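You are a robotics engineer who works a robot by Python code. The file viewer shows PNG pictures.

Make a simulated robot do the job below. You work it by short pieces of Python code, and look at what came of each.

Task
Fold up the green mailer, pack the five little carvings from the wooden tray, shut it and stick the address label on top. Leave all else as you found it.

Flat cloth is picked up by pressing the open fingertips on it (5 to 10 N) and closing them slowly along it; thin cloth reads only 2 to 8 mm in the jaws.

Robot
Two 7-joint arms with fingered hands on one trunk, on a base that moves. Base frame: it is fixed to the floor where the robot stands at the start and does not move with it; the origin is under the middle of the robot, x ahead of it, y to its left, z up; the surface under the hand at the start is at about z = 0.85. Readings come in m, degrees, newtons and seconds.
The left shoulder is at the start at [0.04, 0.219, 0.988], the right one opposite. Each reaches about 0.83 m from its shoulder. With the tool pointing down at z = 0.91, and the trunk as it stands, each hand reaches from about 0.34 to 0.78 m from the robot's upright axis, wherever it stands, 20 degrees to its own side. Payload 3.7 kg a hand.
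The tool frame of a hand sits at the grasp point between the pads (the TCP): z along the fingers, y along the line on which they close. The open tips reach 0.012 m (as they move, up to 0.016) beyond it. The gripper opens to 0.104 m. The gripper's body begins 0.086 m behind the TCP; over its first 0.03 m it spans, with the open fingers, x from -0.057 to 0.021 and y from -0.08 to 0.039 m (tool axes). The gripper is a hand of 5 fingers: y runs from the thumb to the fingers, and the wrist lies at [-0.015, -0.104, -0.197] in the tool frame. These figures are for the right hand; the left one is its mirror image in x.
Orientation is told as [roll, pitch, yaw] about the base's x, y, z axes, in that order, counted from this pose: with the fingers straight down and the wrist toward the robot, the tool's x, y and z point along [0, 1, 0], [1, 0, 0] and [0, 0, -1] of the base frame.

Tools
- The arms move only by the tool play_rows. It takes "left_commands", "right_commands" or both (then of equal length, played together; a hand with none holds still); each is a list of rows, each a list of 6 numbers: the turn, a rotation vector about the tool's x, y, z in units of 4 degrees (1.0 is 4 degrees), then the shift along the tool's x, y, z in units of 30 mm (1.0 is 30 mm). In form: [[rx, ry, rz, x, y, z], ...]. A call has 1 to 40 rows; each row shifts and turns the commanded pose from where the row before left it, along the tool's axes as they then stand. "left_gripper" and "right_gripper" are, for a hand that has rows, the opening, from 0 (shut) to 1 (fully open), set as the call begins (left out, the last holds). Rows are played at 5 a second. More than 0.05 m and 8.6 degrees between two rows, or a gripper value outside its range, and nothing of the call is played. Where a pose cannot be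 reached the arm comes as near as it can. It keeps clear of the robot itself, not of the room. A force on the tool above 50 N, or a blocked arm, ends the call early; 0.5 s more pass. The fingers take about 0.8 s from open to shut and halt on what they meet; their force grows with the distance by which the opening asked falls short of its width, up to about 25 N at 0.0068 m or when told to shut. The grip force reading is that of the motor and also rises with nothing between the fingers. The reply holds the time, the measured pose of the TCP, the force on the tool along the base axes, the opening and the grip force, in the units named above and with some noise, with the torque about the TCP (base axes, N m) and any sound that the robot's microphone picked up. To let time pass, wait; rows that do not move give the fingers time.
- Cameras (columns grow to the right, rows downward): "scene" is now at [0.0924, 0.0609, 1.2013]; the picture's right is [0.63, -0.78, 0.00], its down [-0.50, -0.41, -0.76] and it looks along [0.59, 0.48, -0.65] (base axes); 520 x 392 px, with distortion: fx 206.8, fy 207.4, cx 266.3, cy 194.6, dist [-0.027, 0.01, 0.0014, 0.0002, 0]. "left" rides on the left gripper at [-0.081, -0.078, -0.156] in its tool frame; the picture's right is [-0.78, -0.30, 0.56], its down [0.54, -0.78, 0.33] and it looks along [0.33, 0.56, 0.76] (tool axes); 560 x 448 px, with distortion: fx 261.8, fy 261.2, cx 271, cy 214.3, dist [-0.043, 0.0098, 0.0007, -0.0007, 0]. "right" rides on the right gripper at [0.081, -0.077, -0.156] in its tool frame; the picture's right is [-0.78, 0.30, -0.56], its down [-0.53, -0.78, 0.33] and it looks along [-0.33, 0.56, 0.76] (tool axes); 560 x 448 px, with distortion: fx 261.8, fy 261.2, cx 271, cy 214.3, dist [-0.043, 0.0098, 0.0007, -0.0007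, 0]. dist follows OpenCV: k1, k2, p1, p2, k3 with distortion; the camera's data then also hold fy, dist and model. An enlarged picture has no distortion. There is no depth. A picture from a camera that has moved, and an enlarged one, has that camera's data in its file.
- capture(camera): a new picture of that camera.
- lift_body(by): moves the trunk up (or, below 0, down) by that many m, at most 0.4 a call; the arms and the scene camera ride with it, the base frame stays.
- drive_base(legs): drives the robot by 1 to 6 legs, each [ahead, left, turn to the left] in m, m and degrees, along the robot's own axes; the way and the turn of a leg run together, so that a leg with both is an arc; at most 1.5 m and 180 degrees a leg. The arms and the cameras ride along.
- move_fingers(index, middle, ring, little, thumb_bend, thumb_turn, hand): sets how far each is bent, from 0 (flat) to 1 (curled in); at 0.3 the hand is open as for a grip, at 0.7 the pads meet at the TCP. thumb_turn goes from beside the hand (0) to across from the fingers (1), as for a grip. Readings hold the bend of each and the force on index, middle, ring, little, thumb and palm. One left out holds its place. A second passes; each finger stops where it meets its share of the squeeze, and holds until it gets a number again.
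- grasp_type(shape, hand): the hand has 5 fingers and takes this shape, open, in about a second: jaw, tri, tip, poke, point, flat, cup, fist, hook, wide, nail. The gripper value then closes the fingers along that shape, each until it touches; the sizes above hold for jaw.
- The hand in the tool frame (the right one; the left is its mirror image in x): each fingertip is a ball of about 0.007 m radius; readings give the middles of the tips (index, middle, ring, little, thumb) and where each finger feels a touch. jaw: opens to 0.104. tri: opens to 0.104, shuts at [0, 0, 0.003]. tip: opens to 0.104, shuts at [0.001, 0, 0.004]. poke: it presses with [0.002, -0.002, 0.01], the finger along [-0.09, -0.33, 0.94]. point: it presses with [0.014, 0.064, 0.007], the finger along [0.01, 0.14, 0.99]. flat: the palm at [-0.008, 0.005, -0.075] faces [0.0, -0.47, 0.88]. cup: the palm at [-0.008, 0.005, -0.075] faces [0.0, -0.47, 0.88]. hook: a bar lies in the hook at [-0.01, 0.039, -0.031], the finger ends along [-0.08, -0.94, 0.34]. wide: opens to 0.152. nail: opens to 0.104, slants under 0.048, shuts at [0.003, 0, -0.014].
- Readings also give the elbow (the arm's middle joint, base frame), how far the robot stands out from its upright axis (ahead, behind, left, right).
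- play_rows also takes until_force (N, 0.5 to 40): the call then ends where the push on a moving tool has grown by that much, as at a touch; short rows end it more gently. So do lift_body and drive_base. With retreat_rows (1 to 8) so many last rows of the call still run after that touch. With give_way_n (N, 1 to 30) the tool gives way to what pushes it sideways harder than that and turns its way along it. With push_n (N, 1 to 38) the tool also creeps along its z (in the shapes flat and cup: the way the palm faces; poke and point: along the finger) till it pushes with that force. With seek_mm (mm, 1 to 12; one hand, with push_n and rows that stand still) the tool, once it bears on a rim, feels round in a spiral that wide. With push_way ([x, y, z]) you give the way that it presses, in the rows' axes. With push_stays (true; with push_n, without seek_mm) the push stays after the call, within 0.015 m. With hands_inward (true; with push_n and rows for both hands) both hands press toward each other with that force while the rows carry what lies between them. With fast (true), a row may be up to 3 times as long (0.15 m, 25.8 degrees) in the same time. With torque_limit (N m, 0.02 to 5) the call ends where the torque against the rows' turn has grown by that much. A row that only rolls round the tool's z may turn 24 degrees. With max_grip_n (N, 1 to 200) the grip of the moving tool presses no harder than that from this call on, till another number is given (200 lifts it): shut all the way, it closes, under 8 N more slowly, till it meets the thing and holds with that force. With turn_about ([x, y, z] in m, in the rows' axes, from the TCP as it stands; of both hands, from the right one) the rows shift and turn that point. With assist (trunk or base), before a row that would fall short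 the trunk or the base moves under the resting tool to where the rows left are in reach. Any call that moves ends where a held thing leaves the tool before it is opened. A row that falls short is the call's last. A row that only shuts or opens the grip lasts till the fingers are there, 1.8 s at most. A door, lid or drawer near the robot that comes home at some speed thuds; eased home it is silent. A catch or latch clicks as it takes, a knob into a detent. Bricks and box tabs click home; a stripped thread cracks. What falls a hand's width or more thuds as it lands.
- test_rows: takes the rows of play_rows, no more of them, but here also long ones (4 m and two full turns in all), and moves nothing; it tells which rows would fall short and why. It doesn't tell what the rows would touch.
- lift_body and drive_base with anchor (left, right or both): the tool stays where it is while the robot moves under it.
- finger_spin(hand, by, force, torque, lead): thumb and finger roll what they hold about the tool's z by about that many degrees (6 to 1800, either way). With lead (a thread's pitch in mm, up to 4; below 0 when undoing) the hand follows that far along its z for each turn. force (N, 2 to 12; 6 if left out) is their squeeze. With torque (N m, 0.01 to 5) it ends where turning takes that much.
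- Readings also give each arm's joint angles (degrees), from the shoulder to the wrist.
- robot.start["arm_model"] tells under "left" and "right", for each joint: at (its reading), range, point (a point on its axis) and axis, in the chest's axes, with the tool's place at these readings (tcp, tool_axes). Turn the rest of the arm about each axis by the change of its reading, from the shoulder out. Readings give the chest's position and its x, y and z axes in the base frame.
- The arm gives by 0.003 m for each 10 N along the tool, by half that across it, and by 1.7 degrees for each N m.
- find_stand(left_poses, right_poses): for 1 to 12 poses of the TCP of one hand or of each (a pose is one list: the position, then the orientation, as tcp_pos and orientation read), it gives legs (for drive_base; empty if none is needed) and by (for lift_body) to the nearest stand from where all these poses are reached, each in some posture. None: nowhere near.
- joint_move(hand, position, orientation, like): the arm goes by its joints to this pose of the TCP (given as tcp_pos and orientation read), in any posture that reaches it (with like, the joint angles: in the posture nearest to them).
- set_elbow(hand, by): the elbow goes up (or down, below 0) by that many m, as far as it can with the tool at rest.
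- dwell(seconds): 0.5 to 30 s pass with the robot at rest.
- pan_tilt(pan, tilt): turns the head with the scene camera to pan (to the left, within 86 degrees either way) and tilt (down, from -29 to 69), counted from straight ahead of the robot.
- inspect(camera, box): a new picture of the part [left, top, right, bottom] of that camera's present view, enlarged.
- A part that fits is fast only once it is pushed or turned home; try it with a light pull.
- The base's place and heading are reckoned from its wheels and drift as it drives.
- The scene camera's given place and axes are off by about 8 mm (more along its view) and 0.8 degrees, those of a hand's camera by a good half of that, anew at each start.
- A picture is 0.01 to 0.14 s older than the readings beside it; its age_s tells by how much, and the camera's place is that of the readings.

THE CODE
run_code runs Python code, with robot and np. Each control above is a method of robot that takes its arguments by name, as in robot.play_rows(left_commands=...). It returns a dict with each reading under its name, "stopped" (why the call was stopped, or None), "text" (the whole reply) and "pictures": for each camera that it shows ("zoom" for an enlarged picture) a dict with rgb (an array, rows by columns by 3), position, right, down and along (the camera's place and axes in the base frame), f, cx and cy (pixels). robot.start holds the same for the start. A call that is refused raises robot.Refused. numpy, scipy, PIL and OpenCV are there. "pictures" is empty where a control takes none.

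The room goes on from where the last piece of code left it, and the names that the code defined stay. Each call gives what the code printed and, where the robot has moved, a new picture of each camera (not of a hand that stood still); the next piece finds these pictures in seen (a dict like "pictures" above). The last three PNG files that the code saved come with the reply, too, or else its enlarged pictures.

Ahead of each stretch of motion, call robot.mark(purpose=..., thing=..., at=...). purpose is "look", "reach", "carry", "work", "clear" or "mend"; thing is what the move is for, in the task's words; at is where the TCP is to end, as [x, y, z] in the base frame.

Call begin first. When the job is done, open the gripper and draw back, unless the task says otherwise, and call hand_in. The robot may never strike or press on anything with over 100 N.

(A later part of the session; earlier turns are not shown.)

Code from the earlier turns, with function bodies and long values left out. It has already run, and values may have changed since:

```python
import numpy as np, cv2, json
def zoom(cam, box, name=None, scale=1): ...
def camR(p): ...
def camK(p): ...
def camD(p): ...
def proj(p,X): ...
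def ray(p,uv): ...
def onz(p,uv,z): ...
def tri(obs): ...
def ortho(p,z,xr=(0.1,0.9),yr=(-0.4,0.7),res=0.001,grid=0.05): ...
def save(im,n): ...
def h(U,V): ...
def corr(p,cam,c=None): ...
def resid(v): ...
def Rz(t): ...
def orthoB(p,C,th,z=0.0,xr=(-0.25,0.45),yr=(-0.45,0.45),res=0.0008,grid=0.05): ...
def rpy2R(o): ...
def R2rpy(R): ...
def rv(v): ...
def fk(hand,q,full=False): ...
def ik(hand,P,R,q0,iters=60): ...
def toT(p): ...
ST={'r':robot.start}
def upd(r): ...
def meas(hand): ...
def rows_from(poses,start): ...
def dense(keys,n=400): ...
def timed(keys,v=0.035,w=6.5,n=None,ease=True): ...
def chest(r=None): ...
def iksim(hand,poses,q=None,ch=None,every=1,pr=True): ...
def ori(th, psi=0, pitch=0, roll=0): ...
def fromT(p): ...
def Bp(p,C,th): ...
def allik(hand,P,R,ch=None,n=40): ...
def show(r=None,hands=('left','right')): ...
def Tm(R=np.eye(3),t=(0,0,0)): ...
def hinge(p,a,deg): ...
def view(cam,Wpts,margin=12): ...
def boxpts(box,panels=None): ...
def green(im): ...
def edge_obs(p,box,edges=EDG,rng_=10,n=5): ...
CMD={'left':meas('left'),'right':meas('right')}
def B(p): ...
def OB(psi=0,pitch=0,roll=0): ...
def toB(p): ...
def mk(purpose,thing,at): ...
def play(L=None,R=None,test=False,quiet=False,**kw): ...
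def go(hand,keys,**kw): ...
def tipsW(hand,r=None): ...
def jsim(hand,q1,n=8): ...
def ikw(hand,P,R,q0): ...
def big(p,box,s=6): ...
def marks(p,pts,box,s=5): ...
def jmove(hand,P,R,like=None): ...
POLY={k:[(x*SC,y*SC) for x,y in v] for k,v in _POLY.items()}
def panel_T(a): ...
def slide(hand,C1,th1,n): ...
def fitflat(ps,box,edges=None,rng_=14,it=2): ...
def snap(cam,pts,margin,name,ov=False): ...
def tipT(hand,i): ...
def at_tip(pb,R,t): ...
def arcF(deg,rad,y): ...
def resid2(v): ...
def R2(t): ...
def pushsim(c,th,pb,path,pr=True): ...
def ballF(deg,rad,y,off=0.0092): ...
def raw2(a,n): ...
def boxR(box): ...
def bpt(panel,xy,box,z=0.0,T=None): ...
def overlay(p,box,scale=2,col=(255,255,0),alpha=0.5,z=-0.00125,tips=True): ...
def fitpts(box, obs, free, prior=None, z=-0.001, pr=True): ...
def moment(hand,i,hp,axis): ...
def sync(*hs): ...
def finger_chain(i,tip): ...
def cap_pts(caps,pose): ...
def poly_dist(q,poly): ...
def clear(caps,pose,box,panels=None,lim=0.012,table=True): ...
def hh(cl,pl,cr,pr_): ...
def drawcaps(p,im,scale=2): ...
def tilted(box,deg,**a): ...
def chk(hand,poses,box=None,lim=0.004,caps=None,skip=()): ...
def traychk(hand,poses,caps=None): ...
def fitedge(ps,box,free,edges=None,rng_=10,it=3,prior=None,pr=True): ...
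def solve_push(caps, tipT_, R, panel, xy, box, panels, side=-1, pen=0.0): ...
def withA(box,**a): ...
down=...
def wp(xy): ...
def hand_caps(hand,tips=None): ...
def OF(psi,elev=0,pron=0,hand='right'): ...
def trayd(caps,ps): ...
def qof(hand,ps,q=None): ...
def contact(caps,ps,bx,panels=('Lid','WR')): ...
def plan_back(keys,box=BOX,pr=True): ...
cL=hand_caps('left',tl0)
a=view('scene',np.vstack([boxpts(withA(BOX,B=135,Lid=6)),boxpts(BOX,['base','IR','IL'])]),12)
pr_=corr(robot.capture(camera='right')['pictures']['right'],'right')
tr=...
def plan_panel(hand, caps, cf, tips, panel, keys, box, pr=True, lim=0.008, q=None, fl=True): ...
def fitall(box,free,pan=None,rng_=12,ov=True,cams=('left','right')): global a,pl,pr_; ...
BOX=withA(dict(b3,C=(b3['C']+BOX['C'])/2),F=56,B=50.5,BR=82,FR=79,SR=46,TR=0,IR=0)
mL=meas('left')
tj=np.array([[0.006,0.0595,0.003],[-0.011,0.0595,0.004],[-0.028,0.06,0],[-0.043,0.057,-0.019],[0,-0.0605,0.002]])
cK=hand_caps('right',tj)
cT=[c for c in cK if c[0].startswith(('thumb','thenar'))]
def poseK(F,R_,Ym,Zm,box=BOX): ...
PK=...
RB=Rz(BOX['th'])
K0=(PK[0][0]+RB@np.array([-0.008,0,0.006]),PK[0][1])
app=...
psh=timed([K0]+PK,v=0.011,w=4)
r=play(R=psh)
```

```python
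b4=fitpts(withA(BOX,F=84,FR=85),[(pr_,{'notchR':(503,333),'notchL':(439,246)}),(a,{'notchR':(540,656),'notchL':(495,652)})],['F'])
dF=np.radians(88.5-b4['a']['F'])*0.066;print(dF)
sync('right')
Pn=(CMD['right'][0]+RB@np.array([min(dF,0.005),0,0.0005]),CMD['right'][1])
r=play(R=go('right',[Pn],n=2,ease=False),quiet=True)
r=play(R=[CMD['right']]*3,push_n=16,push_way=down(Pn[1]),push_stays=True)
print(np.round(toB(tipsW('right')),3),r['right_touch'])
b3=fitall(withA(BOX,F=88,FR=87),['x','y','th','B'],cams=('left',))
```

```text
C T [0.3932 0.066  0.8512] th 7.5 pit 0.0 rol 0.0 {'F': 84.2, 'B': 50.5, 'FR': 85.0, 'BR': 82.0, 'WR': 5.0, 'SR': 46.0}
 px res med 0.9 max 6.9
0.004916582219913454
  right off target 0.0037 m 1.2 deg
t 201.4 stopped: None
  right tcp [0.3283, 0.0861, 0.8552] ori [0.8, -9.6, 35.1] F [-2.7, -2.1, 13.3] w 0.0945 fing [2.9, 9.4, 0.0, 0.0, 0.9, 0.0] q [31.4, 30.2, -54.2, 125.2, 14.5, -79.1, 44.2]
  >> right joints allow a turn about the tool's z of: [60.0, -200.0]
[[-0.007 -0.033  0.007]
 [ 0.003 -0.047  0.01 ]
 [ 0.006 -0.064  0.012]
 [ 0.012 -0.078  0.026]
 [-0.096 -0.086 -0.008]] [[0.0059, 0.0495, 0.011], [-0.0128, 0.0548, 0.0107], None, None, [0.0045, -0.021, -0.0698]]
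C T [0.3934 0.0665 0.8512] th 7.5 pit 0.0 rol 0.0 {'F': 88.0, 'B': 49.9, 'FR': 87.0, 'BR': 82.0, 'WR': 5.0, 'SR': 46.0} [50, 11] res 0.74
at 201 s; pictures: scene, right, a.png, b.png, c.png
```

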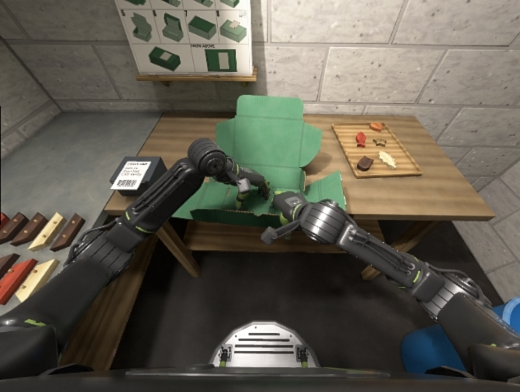

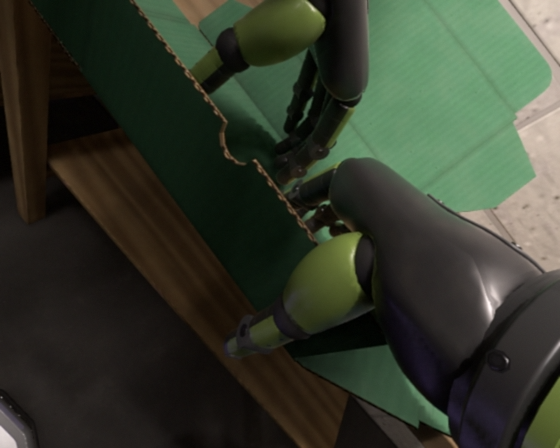

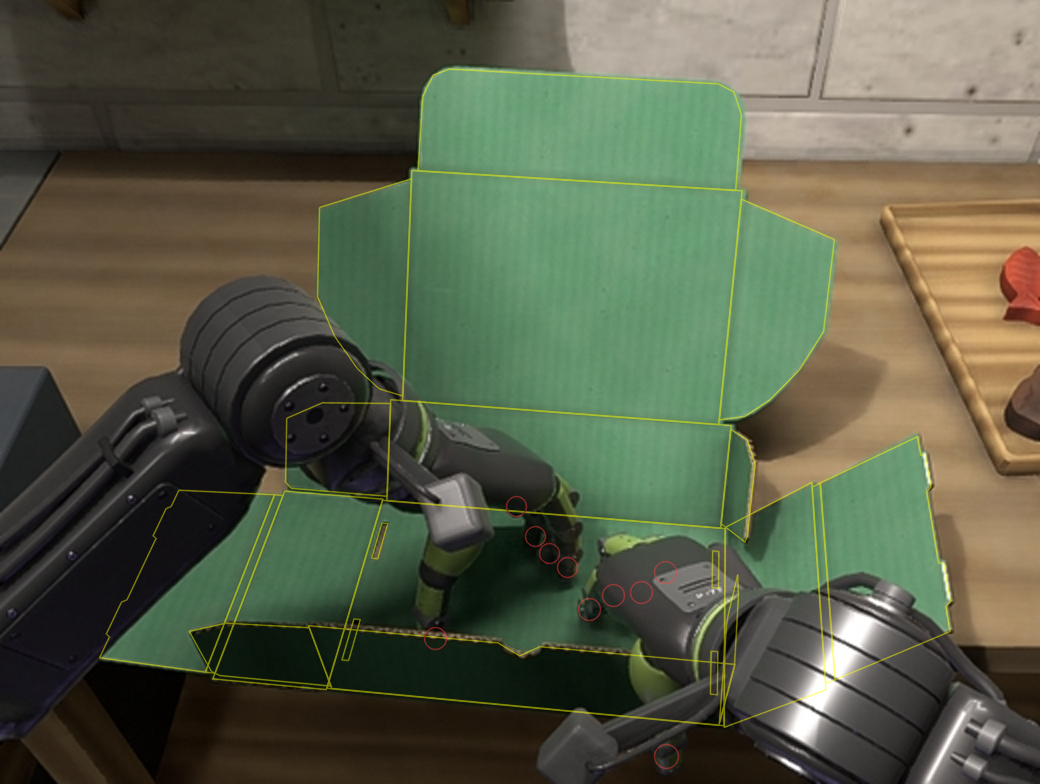

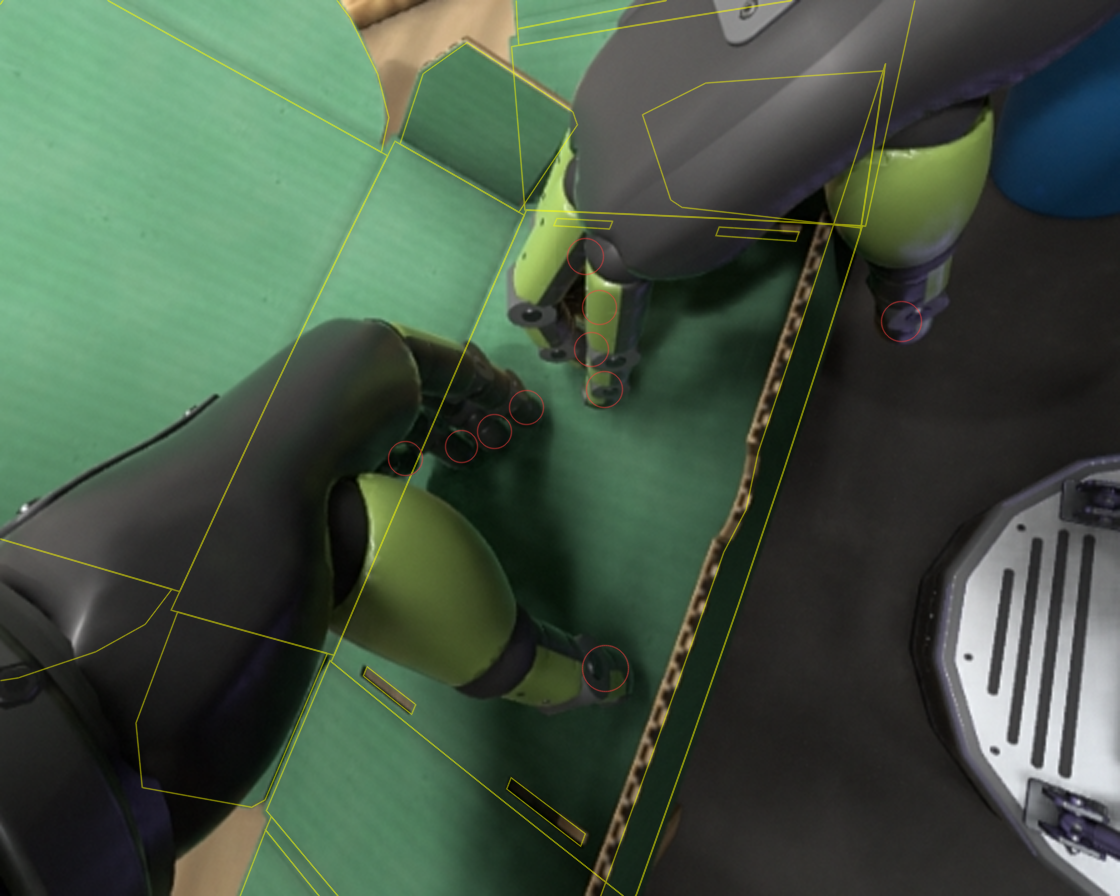

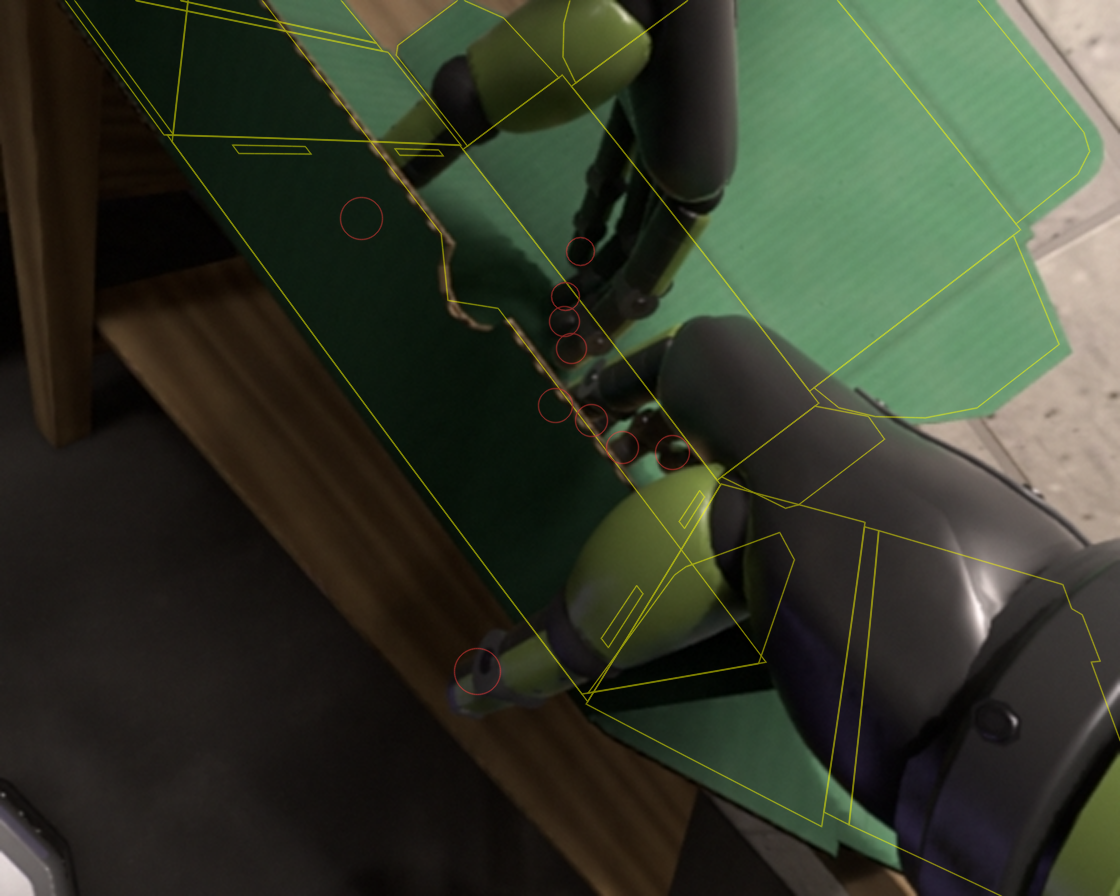

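```python
BOX=withA(dict(b3,C=(b3['C']+BOX['C'])/2),F=88,B=50.3,BR=82,FR=87,SR=46)
trl=tr*[-1,1,1];cLf=hand_caps('left',trl);cFl=[c for c in cLf if c[0].startswith(('index','middle','ring','little'))]
def OL(psi,el=0,pron=0): return OF(-psi,el,pron,'left')
def dispd(caps,ps):
    W,rad,nm=cap_pts(caps,ps);Wt=toT(W)
    d=np.linalg.norm(np.maximum(0,np.c_[0.38-Wt[:,0],Wt[:,0]-0.55,0.375-Wt[:,1],Wt[:,2]-0.945]),axis=1)-rad
    d2=np.linalg.norm(np.maximum(0,np.c_[0.49-Wt[:,1],Wt[:,2]-0.91]),axis=1)-rad
    return round(float(d.min()),3),round(float(d2.min()),3)
mR=meas('right');cRn=hand_caps('right')
kFL=[(dict(F=88,FL=0),OL(62,-22,0),2,(-0.109,0.176)),
     (dict(F=91,FL=25),OL(62,-23,0),2,(-0.108,0.180)),
     (dict(F=91,FL=50),OL(67,-26,0),1,(-0.108,0.167)),
     (dict(F=89,FL=75),OL(74,-30,-4),1,(-0.108,0.174)),
     (dict(F=88,FL=100),OL(82,-35,-13),1,(-0.111,0.178)),
     (dict(F=88,FL=122),OL(88,-41,-26),0,(-0.116,0.163)),
     (dict(F=88,FL=145),OL(94,-45,-38),0,(-0.119,0.168)),
     (dict(F=88,FL=169),OL(98,-48,-46),0,(-0.120,0.170))]
PFL=plan_panel('left',cLf,cFl,trl,'FL',kFL,BOX)
print([dispd(cLf,p) for p in PFL]);print([hh(cLf,p,cRn,mR) for p in PFL[-3:]])
bF=withA(BOX,FL=83)
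kBL=[(dict(B=50.5,BL=0),OL(86,-34,0),0,(0.114,0.170)),
     (dict(B=70,BL=25),OL(86,-33,0),0,(0.107,0.170)),
     (dict(B=70,BL=50),OL(84,-31,-3),0,(0.106,0.174)),
     (dict(B=66,BL=75),OL(78,-29,-8),1,(0.105,0.168)),
     (dict(B=61,BL=100),OL(68,-28,-12),1,(0.104,0.170)),
     (dict(B=57,BL=122),OL(60,-28,-14),1,(0.104,0.171)),
     (dict(B=54,BL=143),OL(53,-28,-14),1,(0.104,0.172)),
     (dict(B=52,BL=163),OL(48,-28,-14),1,(0.104,0.172))]
PBL=plan_panel('left',cLf,cFl,trl,'BL',kBL,bF)
print([dispd(cLf,p) for p in PBL]);print([hh(cLf,p,cRn,mR) for p in PBL[-3:]])
```

```text
{'F': 88, 'FL': 0} tip [-0.085  0.176  0.032] ('ring3', array([-0.109,  0.176])) [] [ -2.  75. -15. 117. 101. -51. -51.] 0.000 tray 0.517
{'F': 91, 'FL': 25} tip [-0.055  0.177  0.031] ('ring3', array([-0.108,  0.18 ])) [] [ 10.  68. -21. 112.  97. -58. -49.] 0.000 tray 0.503
{'F': 91, 'FL': 50} tip [-0.041  0.155  0.03 ] ('middle3', array([-0.108,  0.167])) [] [ 26.  61. -29. 104.  94. -69. -51.] 0.000 tray 0.485
{'F': 89, 'FL': 75} tip [-0.021  0.138  0.032] ('middle3', array([-0.108,  0.174])) [] [ 41.  55. -39.  96.  94. -79. -51.] 0.000 tray 0.461
{'F': 88, 'FL': 100} tip [-0.013  0.112  0.036] ('middle3', array([-0.111,  0.178])) [] [ 54.  48. -51.  88.  95. -87. -46.] 0.000 tray 0.434
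{'F': 88, 'FL': 122} tip [-0.032  0.096  0.04 ] ('index3', array([-0.116,  0.163])) [] [ 64.  42. -62.  81.  97. -93. -37.] 0.000 tray 0.413
{'F': 88, 'FL': 145} tip [-0.04   0.076  0.043] ('index3', array([-0.119,  0.168])) [] [ 69.  38. -69.  77. 101. -97. -29.] 0.000 tray 0.401
{'F': 88, 'FL': 169} tip [-0.059  0.062  0.044] ('index3', array([-0.12,  0.17])) [] [ 72.  37. -74.  80. 105. -98. -21.] 0.000 tray 0.400
[(0.074, 0.074), (0.049, 0.078), (0.023, 0.093), (0.032, 0.118), (0.057, 0.157), (0.08, 0.189), (0.104, 0.217), (0.122, 0.237)]
[('middle3', 'index2', 110.1), ('middle3', 'index2', 92.2), ('middle3', 'index2', 84.5)]
{'B': 50.5, 'BL': 0} tip [0.116 0.17  0.015] ('index2', array([0.13 , 0.191])) [('table', 'middle3', 7.2)] [  77.   14.  -37.    6.   69.  -88. -104.] 0.014 tray 0.439
{'B': 70, 'BL': 25} tip [0.072 0.168 0.033] ('index3', array([0.107, 0.17 ])) [] [ 168.  -21.  -28.    4.   82. -105. -170.] 1.054 tray 0.445
{'B': 70, 'BL': 50} tip [0.049 0.159 0.041] ('index3', array([0.106, 0.174])) [] [ 168.  -21.  -42.    4.   74. -100. -170.] 1.025 tray 0.442
{'B': 66, 'BL': 75} tip [0.043 0.137 0.045] ('middle3', array([0.105, 0.168])) [] [ 168.  -21.  -45.    4.   75. -100. -170.] 1.020 tray 0.438
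{'B': 61, 'BL': 100} tip [0.041 0.113 0.05 ] ('middle3', array([0.104, 0.17 ])) [] [ 168.  -21.  -52.    4.   73.  -98. -170.] 1.020 tray 0.417
{'B': 57, 'BL': 122} tip [0.047 0.092 0.051] ('middle3', array([0.104, 0.171])) [] [ 168.  -21.  -61.    4.   68.  -95. -170.] 1.027 tray 0.394
{'B': 54, 'BL': 143} tip [0.059 0.074 0.046] ('middle3', array([0.104, 0.172])) [] [ 168.  -21.  -75.    4.   57. -102. -170.] 1.011 tray 0.373
{'B': 52, 'BL': 163} tip [0.074 0.063 0.036] ('middle3', array([0.104, 0.172])) [] [ 168.  -21.  -50.    4.   82.  -96. -170.] 1.038 tray 0.356
[(0.024, 0.115), (0.028, 0.122), (0.033, 0.123), (0.042, 0.128), (0.049, 0.147), (0.062, 0.17), (0.076, 0.189), (0.087, 0.201)]
[('index3', 'index2', 113.3), ('thumb3', 'index1', 96.0), ('thumb3', 'index1', 78.5)]
at 201 s; pictures: none, as the robot has not moved
```

```python
def qof(hand,ps,q=None):
    c,A=chest();q0=np.array(ST['r'][hand+'_joint angles']);best=None
    for s in ([q] if q is not None else [])+[q0]:
        qq,e=ik(hand,A.T@(ps[0]-c),A.T@ps[1],np.array(s))
        if e>1e-3 and e<0.2:
            q2,e2=ik(hand,A.T@(ps[0]-c),A.T@ps[1],qq)
            if e2<e: qq,e=q2,e2
        if best is None or e<best[1]: best=(qq,e)
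        if e<1e-3: break
    return best
kBL=[(dict(B=50.5,BL=0),OL(76,-42,0),0,(0.118,0.171)),
     (dict(B=69,BL=25),OL(78,-38,0),0,(0.108,0.171)),
     (dict(B=70,BL=50),OL(80,-34,-3),0,(0.106,0.175)),
     (dict(B=66,BL=75),OL(76,-30,-8),1,(0.105,0.168)),
     (dict(B=61,BL=100),OL(68,-28,-12),1,(0.104,0.170)),
     (dict(B=57,BL=122),OL(60,-28,-14),1,(0.104,0.171)),
     (dict(B=54,BL=143),OL(53,-28,-14),1,(0.104,0.172)),
     (dict(B=52,BL=163),OL(48,-28,-14),1,(0.104,0.172))]
PBL=plan_panel('left',cLf,cFl,trl,'BL',kBL,bF)
print([dispd(cLf,p) for p in PBL])
sync('left');P0=meas('left')
apFL=(PFL[0][0]+RB@np.array([-0.014,0,0.002]),PFL[0][1])
WL=(apFL[0]+RB@np.array([-0.004,0.0,0.05]),apFL[1])
Lm=go('left',[(P0[0]+RB@np.array([0.002,0.004,0.03]),P0[1]),(B([-0.015,0.09,0.092]),OB(-48,-2,-3)),(B([-0.08,0.18,0.095]),OB(-56,3,0)),WL],v=0.033,w=6)
print(len(Lm),np.round(toB(WL[0]),3));chk('left',Lm[1:],BOX,lim=0.008,caps=cL);chk('left',[WL],BOX,lim=0.015,caps=cLf)
print([hh(cL,p,cRn,mR)[2] for p in Lm],[dispd(cL,p) for p in Lm[-4:]]);iksim('left',Lm,every=2)
```

```text
{'B': 50.5, 'BL': 0} tip [0.121 0.171 0.016] ('index2', array([0.132, 0.187])) [('table', 'middle3', 7.1)] [ 72.  21. -46.  30.  73. -88. -80.] 0.000 tray 0.444
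{'B': 69, 'BL': 25} tip [0.074 0.17  0.034] ('index2', array([0.123, 0.188])) [] [ 63.  32. -44.  54.  79. -91. -71.] 0.000 tray 0.450
{'B': 70, 'BL': 50} tip [0.048 0.16  0.041] ('index3', array([0.106, 0.175])) [] [ 59.  36. -43.  61.  85. -92. -68.] 0.000 tray 0.445
{'B': 66, 'BL': 75} tip [0.043 0.137 0.045] ('middle3', array([0.105, 0.168])) [] [ 52.  43. -41.  76.  91. -88. -55.] 0.000 tray 0.438
{'B': 61, 'BL': 100} tip [0.041 0.113 0.05 ] ('middle3', array([0.104, 0.17 ])) [] [ 48.  46. -41.  86.  92. -81. -39.] 0.000 tray 0.417
{'B': 57, 'BL': 122} tip [0.047 0.092 0.051] ('middle3', array([0.104, 0.171])) [] [ 46.  47. -43.  94.  88. -75. -23.] 0.000 tray 0.394
{'B': 54, 'BL': 143} tip [0.059 0.074 0.046] ('middle3', array([0.104, 0.172])) [] [ 46.  46. -45.  99.  81. -70. -11.] 0.000 tray 0.373
{'B': 52, 'BL': 163} tip [0.074 0.063 0.036] ('middle3', array([0.104, 0.172])) [] [ 46.  44. -48. 100.  76. -67.  -3.] 0.000 tray 0.356
[(0.044, 0.142), (0.04, 0.137), (0.041, 0.132), (0.046, 0.132), (0.049, 0.147), (0.062, 0.17), (0.076, 0.189), (0.087, 0.201)]
13 [-0.176  0.244  0.049]
left near: clear
left near: clear
[14.4, 20.3, 40.6, 65.5, 90.4, 112.9, 135.8, 159.8, 182.3, 193.5, 202.2, 211.5, 217.1] [(0.096, 0.146), (0.089, 0.127), (0.09, 0.113), (0.095, 0.106)]
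0 [ 47.  24. -48. 100.  54. -81.   8.] err 0.000 elbow [0.08 0.42 0.98]
2 [ 55.  30. -51. 103.  63. -81.   9.] err 0.000 elbow [0.09 0.45 1.02]
4 [ 56.  42. -50. 107.  73. -76.  -1.] err 0.000 elbow [0.05 0.49 1.04]
6 [ 52.  55. -47. 113.  82. -69. -11.] err 0.000 elbow [-0.01  0.53  1.06]
8 [ 44.  69. -43. 119.  93. -62. -23.] err 0.000 elbow [-0.08  0.56  1.09]
10 [ 31.  83. -39. 122. 105. -51. -39.] err 0.000 elbow [-0.14  0.57  1.13]
12 [ 23.  92. -42. 124. 116. -41. -54.] err 0.000 elbow [-0.17  0.56  1.17]
at 201 s; pictures: scene
```

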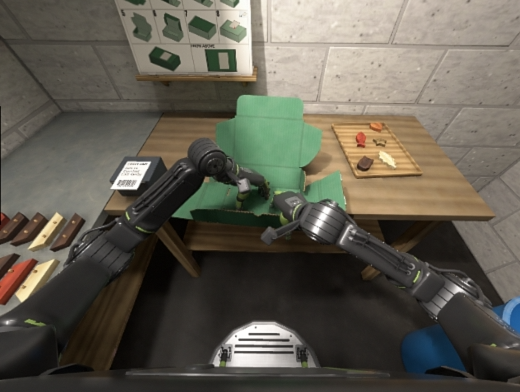

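```python
apFL=(PFL[0][0]+RB@np.array([-0.016,0,0.002]),PFL[0][1])
Lm=go('left',[(P0[0]+RB@np.array([0.002,0.004,0.03]),P0[1]),(B([-0.015,0.09,0.092]),OB(-48,-2,-3)),(B([-0.09,0.185,0.092]),OB(-56,3,0)),(B([-0.16,0.235,0.05]),OB(-61,5,0)),apFL],v=0.036,w=6)
print(len(Lm));chk('left',Lm[1:],BOX,lim=0.008,caps=cL);print([dispd(cL,p) for p in Lm[-3:]],dispd(cLf,apFL))
t=play(L=Lm,test=True)
if 'every row is in reach' in t['text']:
    mk('reach','green mailer: front left ear',apFL[0])
    r=play(L=Lm)
    r=upd(robot.grasp_type(shape='flat',hand='left'));show(r);print(r['left_fingertips'],r['left_elbow'])
    b3=fitall(BOX,['x','y','th','B'],cams=('left',))
```

```text
13
left near: clear
[(0.086, 0.115), (0.086, 0.088), (0.088, 0.074)] (0.088, 0.074)
TEST 13 rows: every row is in reach
left fingertips at the last pose, as now bent (base frame): [[0.188, 0.329, 0.863], [0.202, 0.339, 0.862], [0.216, 0.348, 0.866], [0.228, 0.359, 0.881], [0.135, 0.414, 0.857]]
  left off target 0.0098 m 2.5 deg
t 205.2 stopped: None
  left tcp [0.1634, 0.3752, 0.8601] ori [-1.4, -3.9, -54.5] F [0.1, -0.3, 0.3] w 0.0876 fing [0.0, 0.1, 0.1, 0.0, 0.1, 0.0] q [-9.5, 61.5, 4.4, 121.1, 91.7, -70.0, -44.8]
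  >> left joints allow a turn about the tool's z of: [170.0, -70.0]
t 206.1 stopped: None
  left tcp [0.1632, 0.3756, 0.862] ori [-1.4, -3.9, -54.5] F [0.4, -0.5, -0.6] w 0.0002 fing [0.1, 0.0, 0.0, 0.0, 0.0, 0.0] q [-9.3, 61.5, 4.3, 121.1, 91.7, -70.0, -44.6]
  right tcp [0.3281, 0.0857, 0.8542] ori [0.9, -10.0, 35.1] F [-3.1, -3.0, 15.0] w 0.0944 fing [3.5, 11.1, 0.0, 0.1, 0.7, 0.0] q [31.2, 30.3, -54.2, 125.4, 14.0, -78.8, 44.3]
[[-0.0109, 0.093, -0.0214], [0.0101, 0.1033, -0.0157], [0.0324, 0.09, -0.0167], [0.0531, 0.0709, -0.0316], [-0.0471, 0.0523, -0.0451]] [-0.1767, 0.5264, 1.0108]
C T [0.3925 0.0665 0.8512] th 7.3 pit 0.0 rol 0.0 {'F': 88.0, 'B': 51.1, 'FR': 87.0, 'BR': 82.0, 'WR': 5.0, 'SR': 46.0} [65, 27] res 0.39
at 206 s; pictures: scene, left, a.png, b.png, c.png
```

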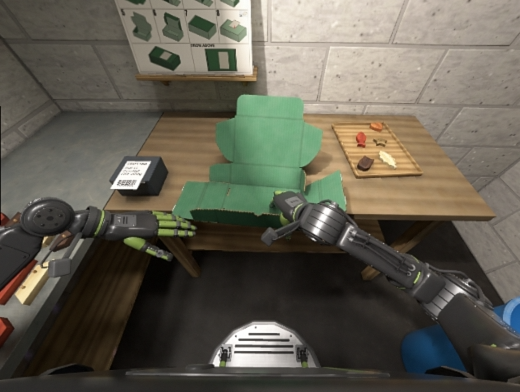

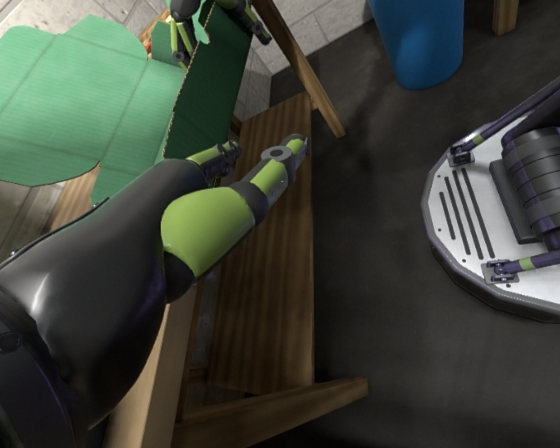

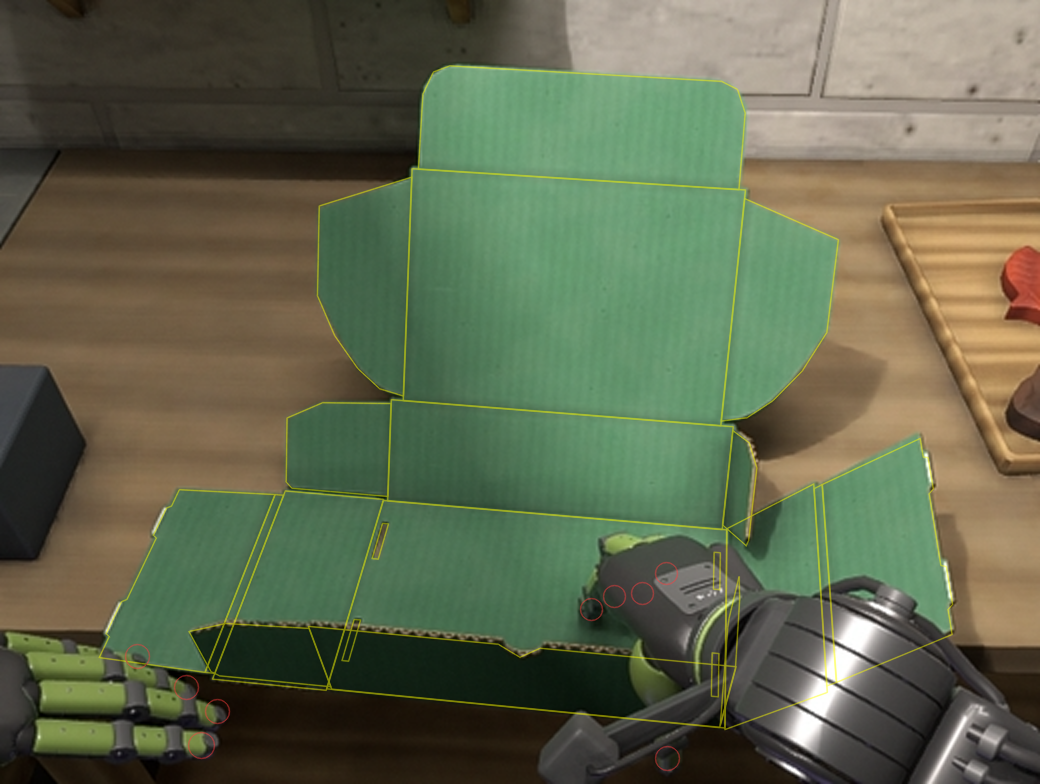

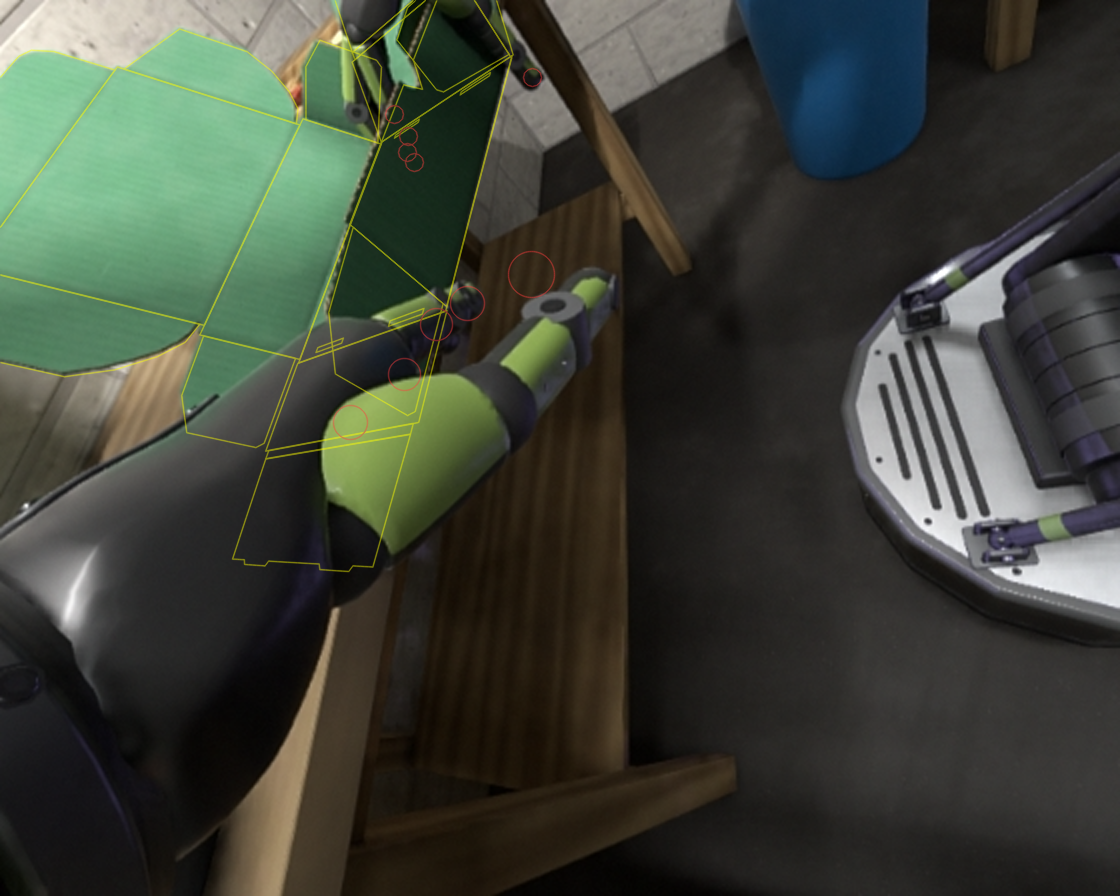

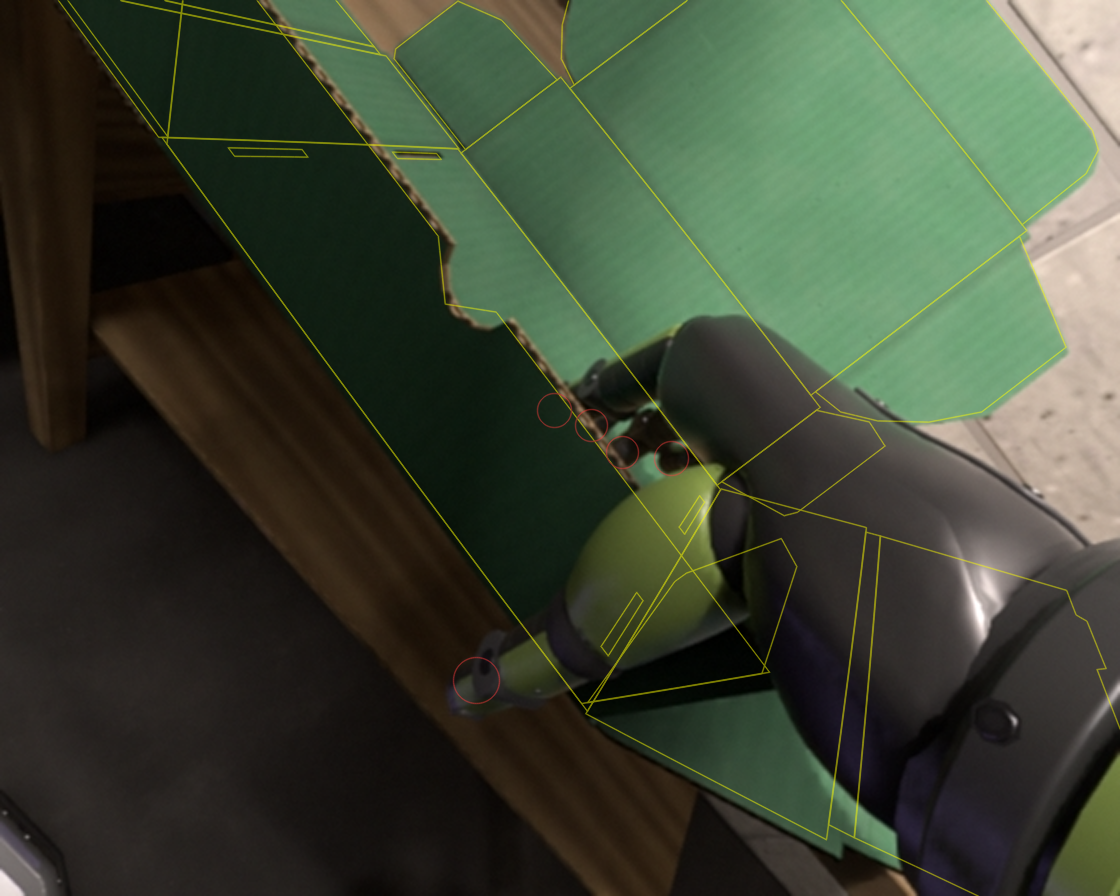

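```python
BOX=withA(dict(b3,C=(b3['C']+BOX['C'])/2,th=(b3['th']+BOX['th'])/2),F=88.5,B=50.7)
r=upd(robot.dwell(seconds=0.5));print(r['left_fingertips'])
PFL=plan_panel('left',cLf,cFl,trl,'FL',kFL,BOX,pr=False)
sync('left')
Lm=go('left',PFL,v=0.017,w=5);print(len(Lm))
mk('work','green mailer: fold the front left ear in',Lm[-1][0])
r=play(L=Lm);show(hands=['right']);print(r['left_fingertips'])
b3=fitall(withA(BOX,FL=165),['x','y','th','B'],cams=('left',))
```

```text
[[-0.0111, 0.0929, -0.0196], [0.0095, 0.1056, -0.0189], [0.0326, 0.0969, -0.0229], [0.0542, 0.0732, -0.0328], [-0.0404, 0.0556, -0.0469]]
17
  left off target 0.0020 m 0.3 deg
t 210.6 stopped: None
  left tcp [0.268, 0.2954, 0.9137] ori [-32.4, 25.7, -68.5] F [0.5, 0.5, -0.5] w 0.096 fing [1.2, 0.0, 0.1, 0.1, 0.0, 0.2] q [66.9, 35.1, -64.4, 80.5, 99.1, -102.7, -19.3]
  >> left joints allow a turn about the tool's z of: [50.0, -170.0]
t 210.6 stopped: None
  right tcp [0.3324, 0.0861, 0.8511] ori [0.8, -10.3, 35.1] F [-1.5, -0.5, 15.6] w 0.0948 fing [2.8, 11.3, 1.0, 0.1, 1.4, 0.0] q [30.6, 30.3, -54.5, 124.8, 12.9, -77.6, 44.4]
  >> left joints allow a turn about the tool's z of: [50.0, -170.0]
[[-0.0123, 0.0982, -0.029], [0.0095, 0.1056, -0.0189], [0.0324, 0.0979, -0.0242], [0.054, 0.0741, -0.0337], [-0.0402, 0.056, -0.0468]]
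C T [0.4014 0.0684 0.8512] th 4.1 pit 0.0 rol 0.0 {'F': 88.5, 'B': 50.7, 'FL': 165.0, 'FR': 87.0, 'BR': 82.0, 'WR': 5.0, 'SR': 46.0} [59, 8] res 0.34
at 211 s; pictures: scene, left, a.png, b.png, c.png
```

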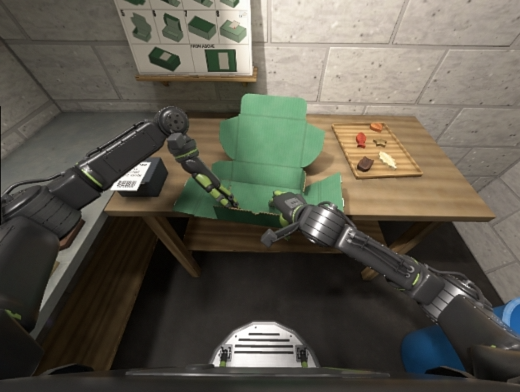

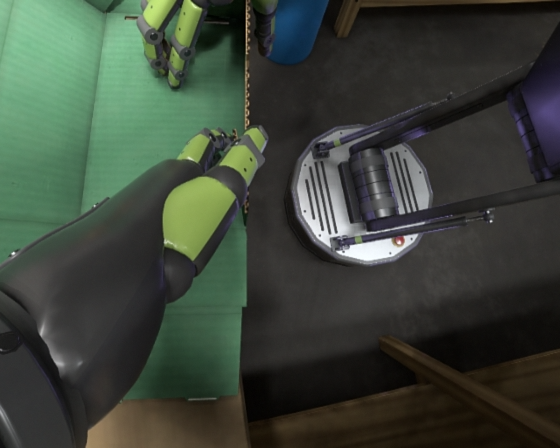

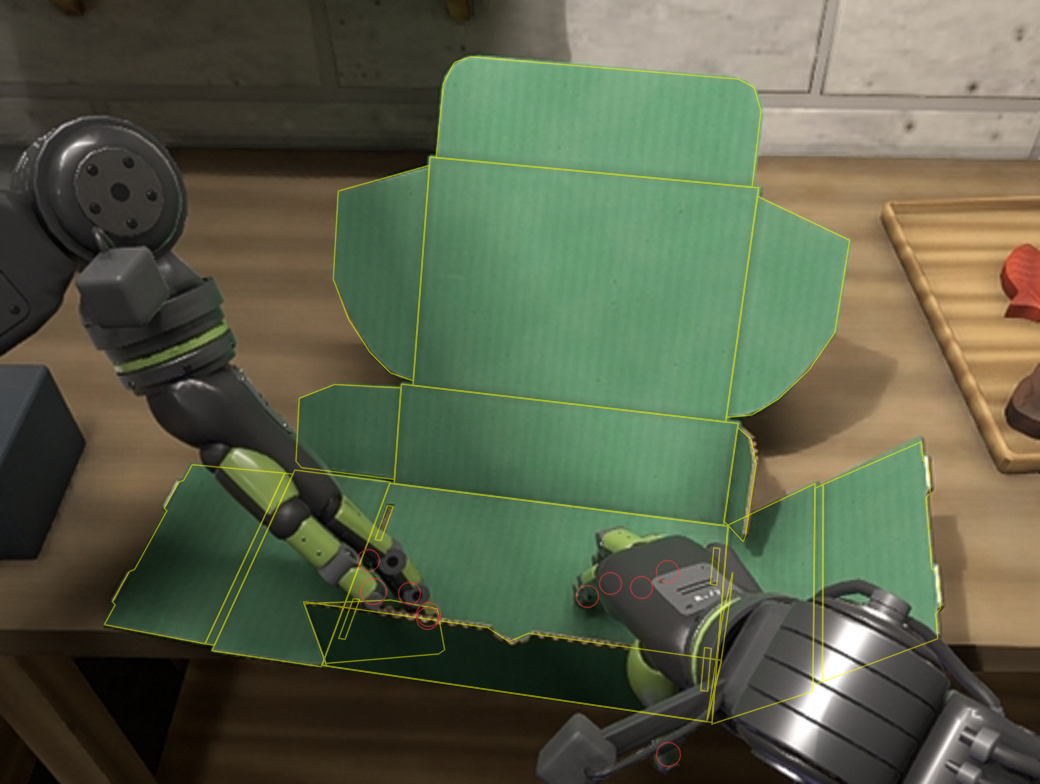

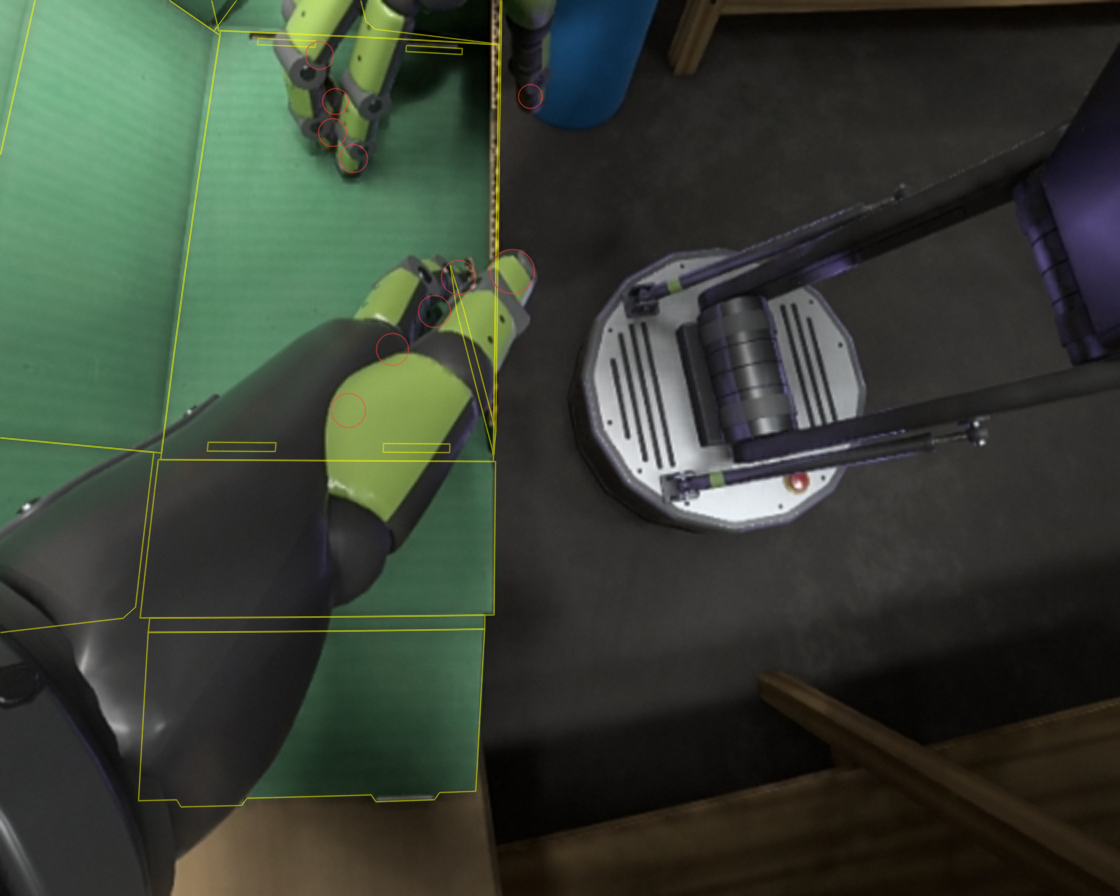

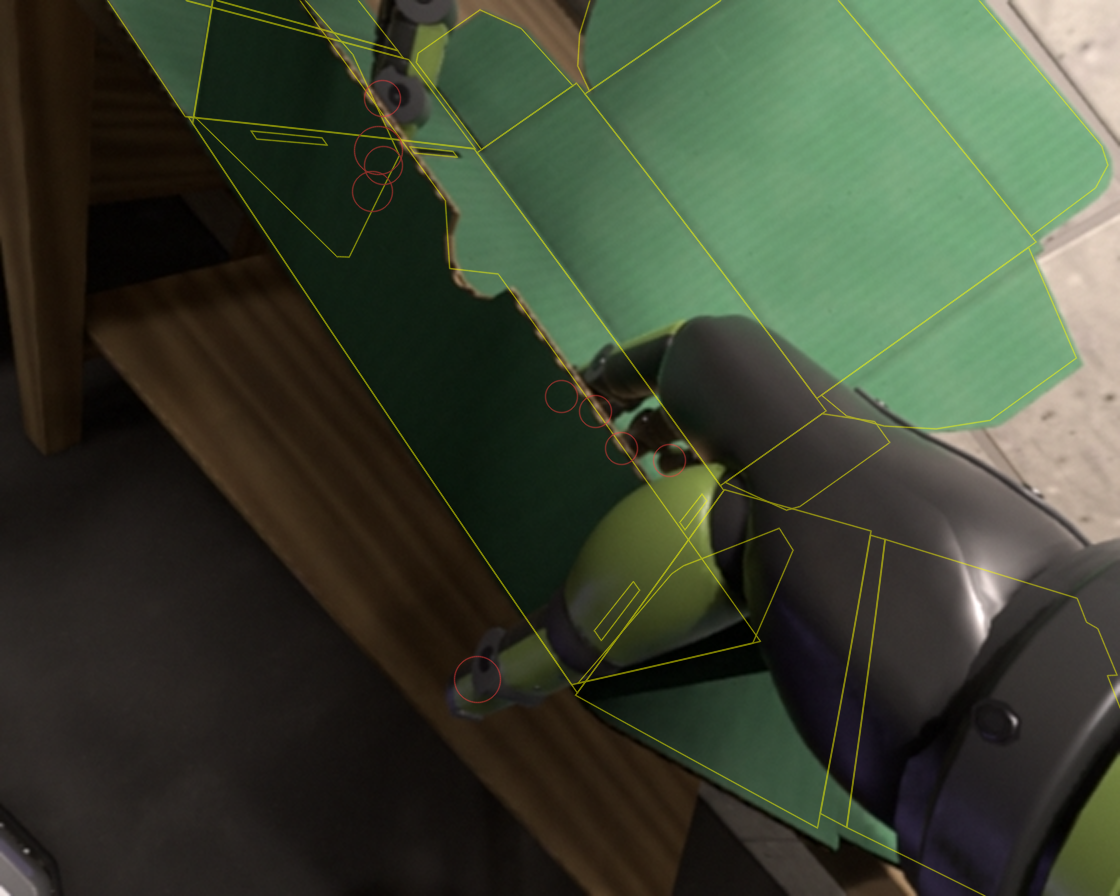

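```python
BOX=withA(dict(b3),F=88.5,B=50.7,FL=84);RB=Rz(BOX['th'])
kb=[(dict(FL=145),OL(94,-45,-38),0,(-0.119,0.168)),(dict(FL=122),OL(87,-42,-26),0,(-0.116,0.164)),(dict(FL=100),OL(80,-38,-13),1,(-0.111,0.176)),(dict(FL=78),OL(74,-36,-4),1,(-0.110,0.176))]
Pb=plan_panel('left',cLf,cFl,trl,'FL',kb,BOX)
kBL=[(dict(B=50.7,BL=0),OL(66,-46,0),0,(0.120,0.172)),
     (dict(B=69,BL=25),OL(72,-41,0),0,(0.109,0.172)),
     (dict(B=70,BL=50),OL(76,-36,-3),0,(0.106,0.176)),
     (dict(B=66,BL=75),OL(74,-31,-8),1,(0.105,0.169)),
     (dict(B=61,BL=100),OL(68,-28,-12),1,(0.104,0.170)),
     (dict(B=57,BL=122),OL(60,-28,-14),1,(0.104,0.171)),
     (dict(B=54,BL=143),OL(53,-28,-14),1,(0.104,0.172)),
     (dict(B=52,BL=163),OL(48,-28,-14),1,(0.104,0.172))]
PBL=plan_panel('left',cLf,cFl,trl,'BL',kBL,BOX);print([dispd(cLf,p) for p in PBL])
sync('left')
apBL=(PBL[0][0]+RB@np.array([0.010,0.002,0.001]),PBL[0][1])
back=go('left',Pb,v=0.016,w=5)
tra=timed([back[-1],at_tip((0.035,0.195,0.04),OL(70,-42,0),trl[1]),at_tip((0.135,0.212,0.03),OL(64,-47,0),trl[1]),at_tip((0.16,0.195,0.018),OL(64,-47,0),trl[1]),apBL],v=0.028,w=6)
print(len(back),len(tra),np.round(toB(trl@apBL[1].T+apBL[0]),3).tolist());chk('left',tra,BOX,lim=0.006,caps=cLf);print([dispd(cLf,p)[0] for p in tra]);iksim('left',back+tra,every=3)
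t=play(L=back+tra,test=True)
```

```text
{'FL': 145} tip [-0.04   0.076  0.043] ('index3', array([-0.119,  0.168])) [] [  69.   34.  -66.   71.   98. -101.  -34.] 0.000 tray 0.399
{'FL': 122} tip [-0.031  0.096  0.04 ] ('index3', array([-0.116,  0.164])) [] [ 67.  39. -65.  75.  98. -94. -41.] 0.000 tray 0.410
{'FL': 100} tip [-0.015  0.112  0.036] ('middle3', array([-0.111,  0.176])) [] [ 63.  48. -62.  85.  98. -85. -47.] 0.000 tray 0.433
{'FL': 78} tip [-0.019  0.136  0.034] ('middle3', array([-0.11 ,  0.176])) [] [ 59.  55. -59.  91.  97. -78. -51.] 0.000 tray 0.455
{'B': 50.7, 'BL': 0} tip [0.123 0.172 0.017] ('index2', array([0.134, 0.186])) [('table', 'middle3', 6.9)] [ 76.  22. -63.  31.  83. -83. -69.] 0.000 tray 0.441
{'B': 69, 'BL': 25} tip [0.075 0.172 0.034] ('index2', array([0.125, 0.188])) [] [ 71.  33. -59.  52.  87. -86. -68.] 0.000 tray 0.448
{'B': 70, 'BL': 50} tip [0.047 0.161 0.041] ('index3', array([0.106, 0.176])) [] [ 67.  37. -56.  58.  92. -87. -68.] 0.000 tray 0.442
{'B': 66, 'BL': 75} tip [0.042 0.137 0.046] ('middle3', array([0.105, 0.169])) [] [ 60.  43. -53.  71.  97. -84. -57.] 0.000 tray 0.434
{'B': 61, 'BL': 100} tip [0.041 0.113 0.05 ] ('middle3', array([0.104, 0.17 ])) [] [ 56.  46. -52.  80.  98. -79. -45.] 0.000 tray 0.413
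{'B': 57, 'BL': 122} tip [0.047 0.092 0.051] ('middle3', array([0.104, 0.171])) [] [ 54.  47. -52.  88.  94. -72. -29.] 0.000 tray 0.390
{'B': 54, 'BL': 143} tip [0.059 0.074 0.046] ('middle3', array([0.104, 0.172])) [] [ 53.  46. -54.  93.  88. -67. -17.] 0.000 tray 0.369
{'B': 52, 'BL': 163} tip [0.074 0.063 0.036] ('middle3', array([0.104, 0.172])) [] [ 52.  44. -55.  95.  82. -64.  -9.] 0.000 tray 0.353
[(0.061, 0.16), (0.05, 0.149), (0.047, 0.14), (0.049, 0.136), (0.048, 0.146), (0.061, 0.168), (0.074, 0.187), (0.085, 0.199)]
10 10 [[0.133, 0.174, 0.018], [0.16, 0.173, 0.013], [0.176, 0.187, 0.019], [0.187, 0.215, 0.036], [0.097, 0.186, 0.054]]
left near: clear
[0.047, 0.042, 0.035, 0.032, 0.031, 0.031, 0.036, 0.047, 0.054, 0.061]
0 [  68.   36.  -67.   79.  100. -101.  -22.] err 0.000 elbow [0.1  0.48 1.08]
3 [ 71.  36. -70.  72. 101. -97. -37.] err 0.000 elbow [0.11 0.48 1.09]
6 [ 67.  46. -66.  82. 100. -87. -45.] err 0.000 elbow [0.06 0.51 1.08]
9 [ 60.  55. -62.  91.  98. -77. -51.] err 0.000 elbow [0.01 0.54 1.08]
12 [ 65.  52. -61.  80.  94. -82. -57.] err 0.000 elbow [0.03 0.53 1.09]
15 [ 73.  37. -64.  54.  87. -85. -61.] err 0.000 elbow [0.1  0.48 1.1 ]
18 [ 80.  15. -61.  16.  80. -83. -77.] err 0.000 elbow [0.18 0.39 1.12]
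19 [ 78.  16. -59.  20.  78. -83. -75.] err 0.000 elbow [0.17 0.39 1.12]
TEST 20 rows: every row is in reach
left fingertips at the last pose, as now bent (base frame): [[0.499, 0.334, 0.875], [0.521, 0.34, 0.863], [0.538, 0.356, 0.87], [0.547, 0.383, 0.887], [0.458, 0.351, 0.905]]
at 211 s; pictures: scene
```

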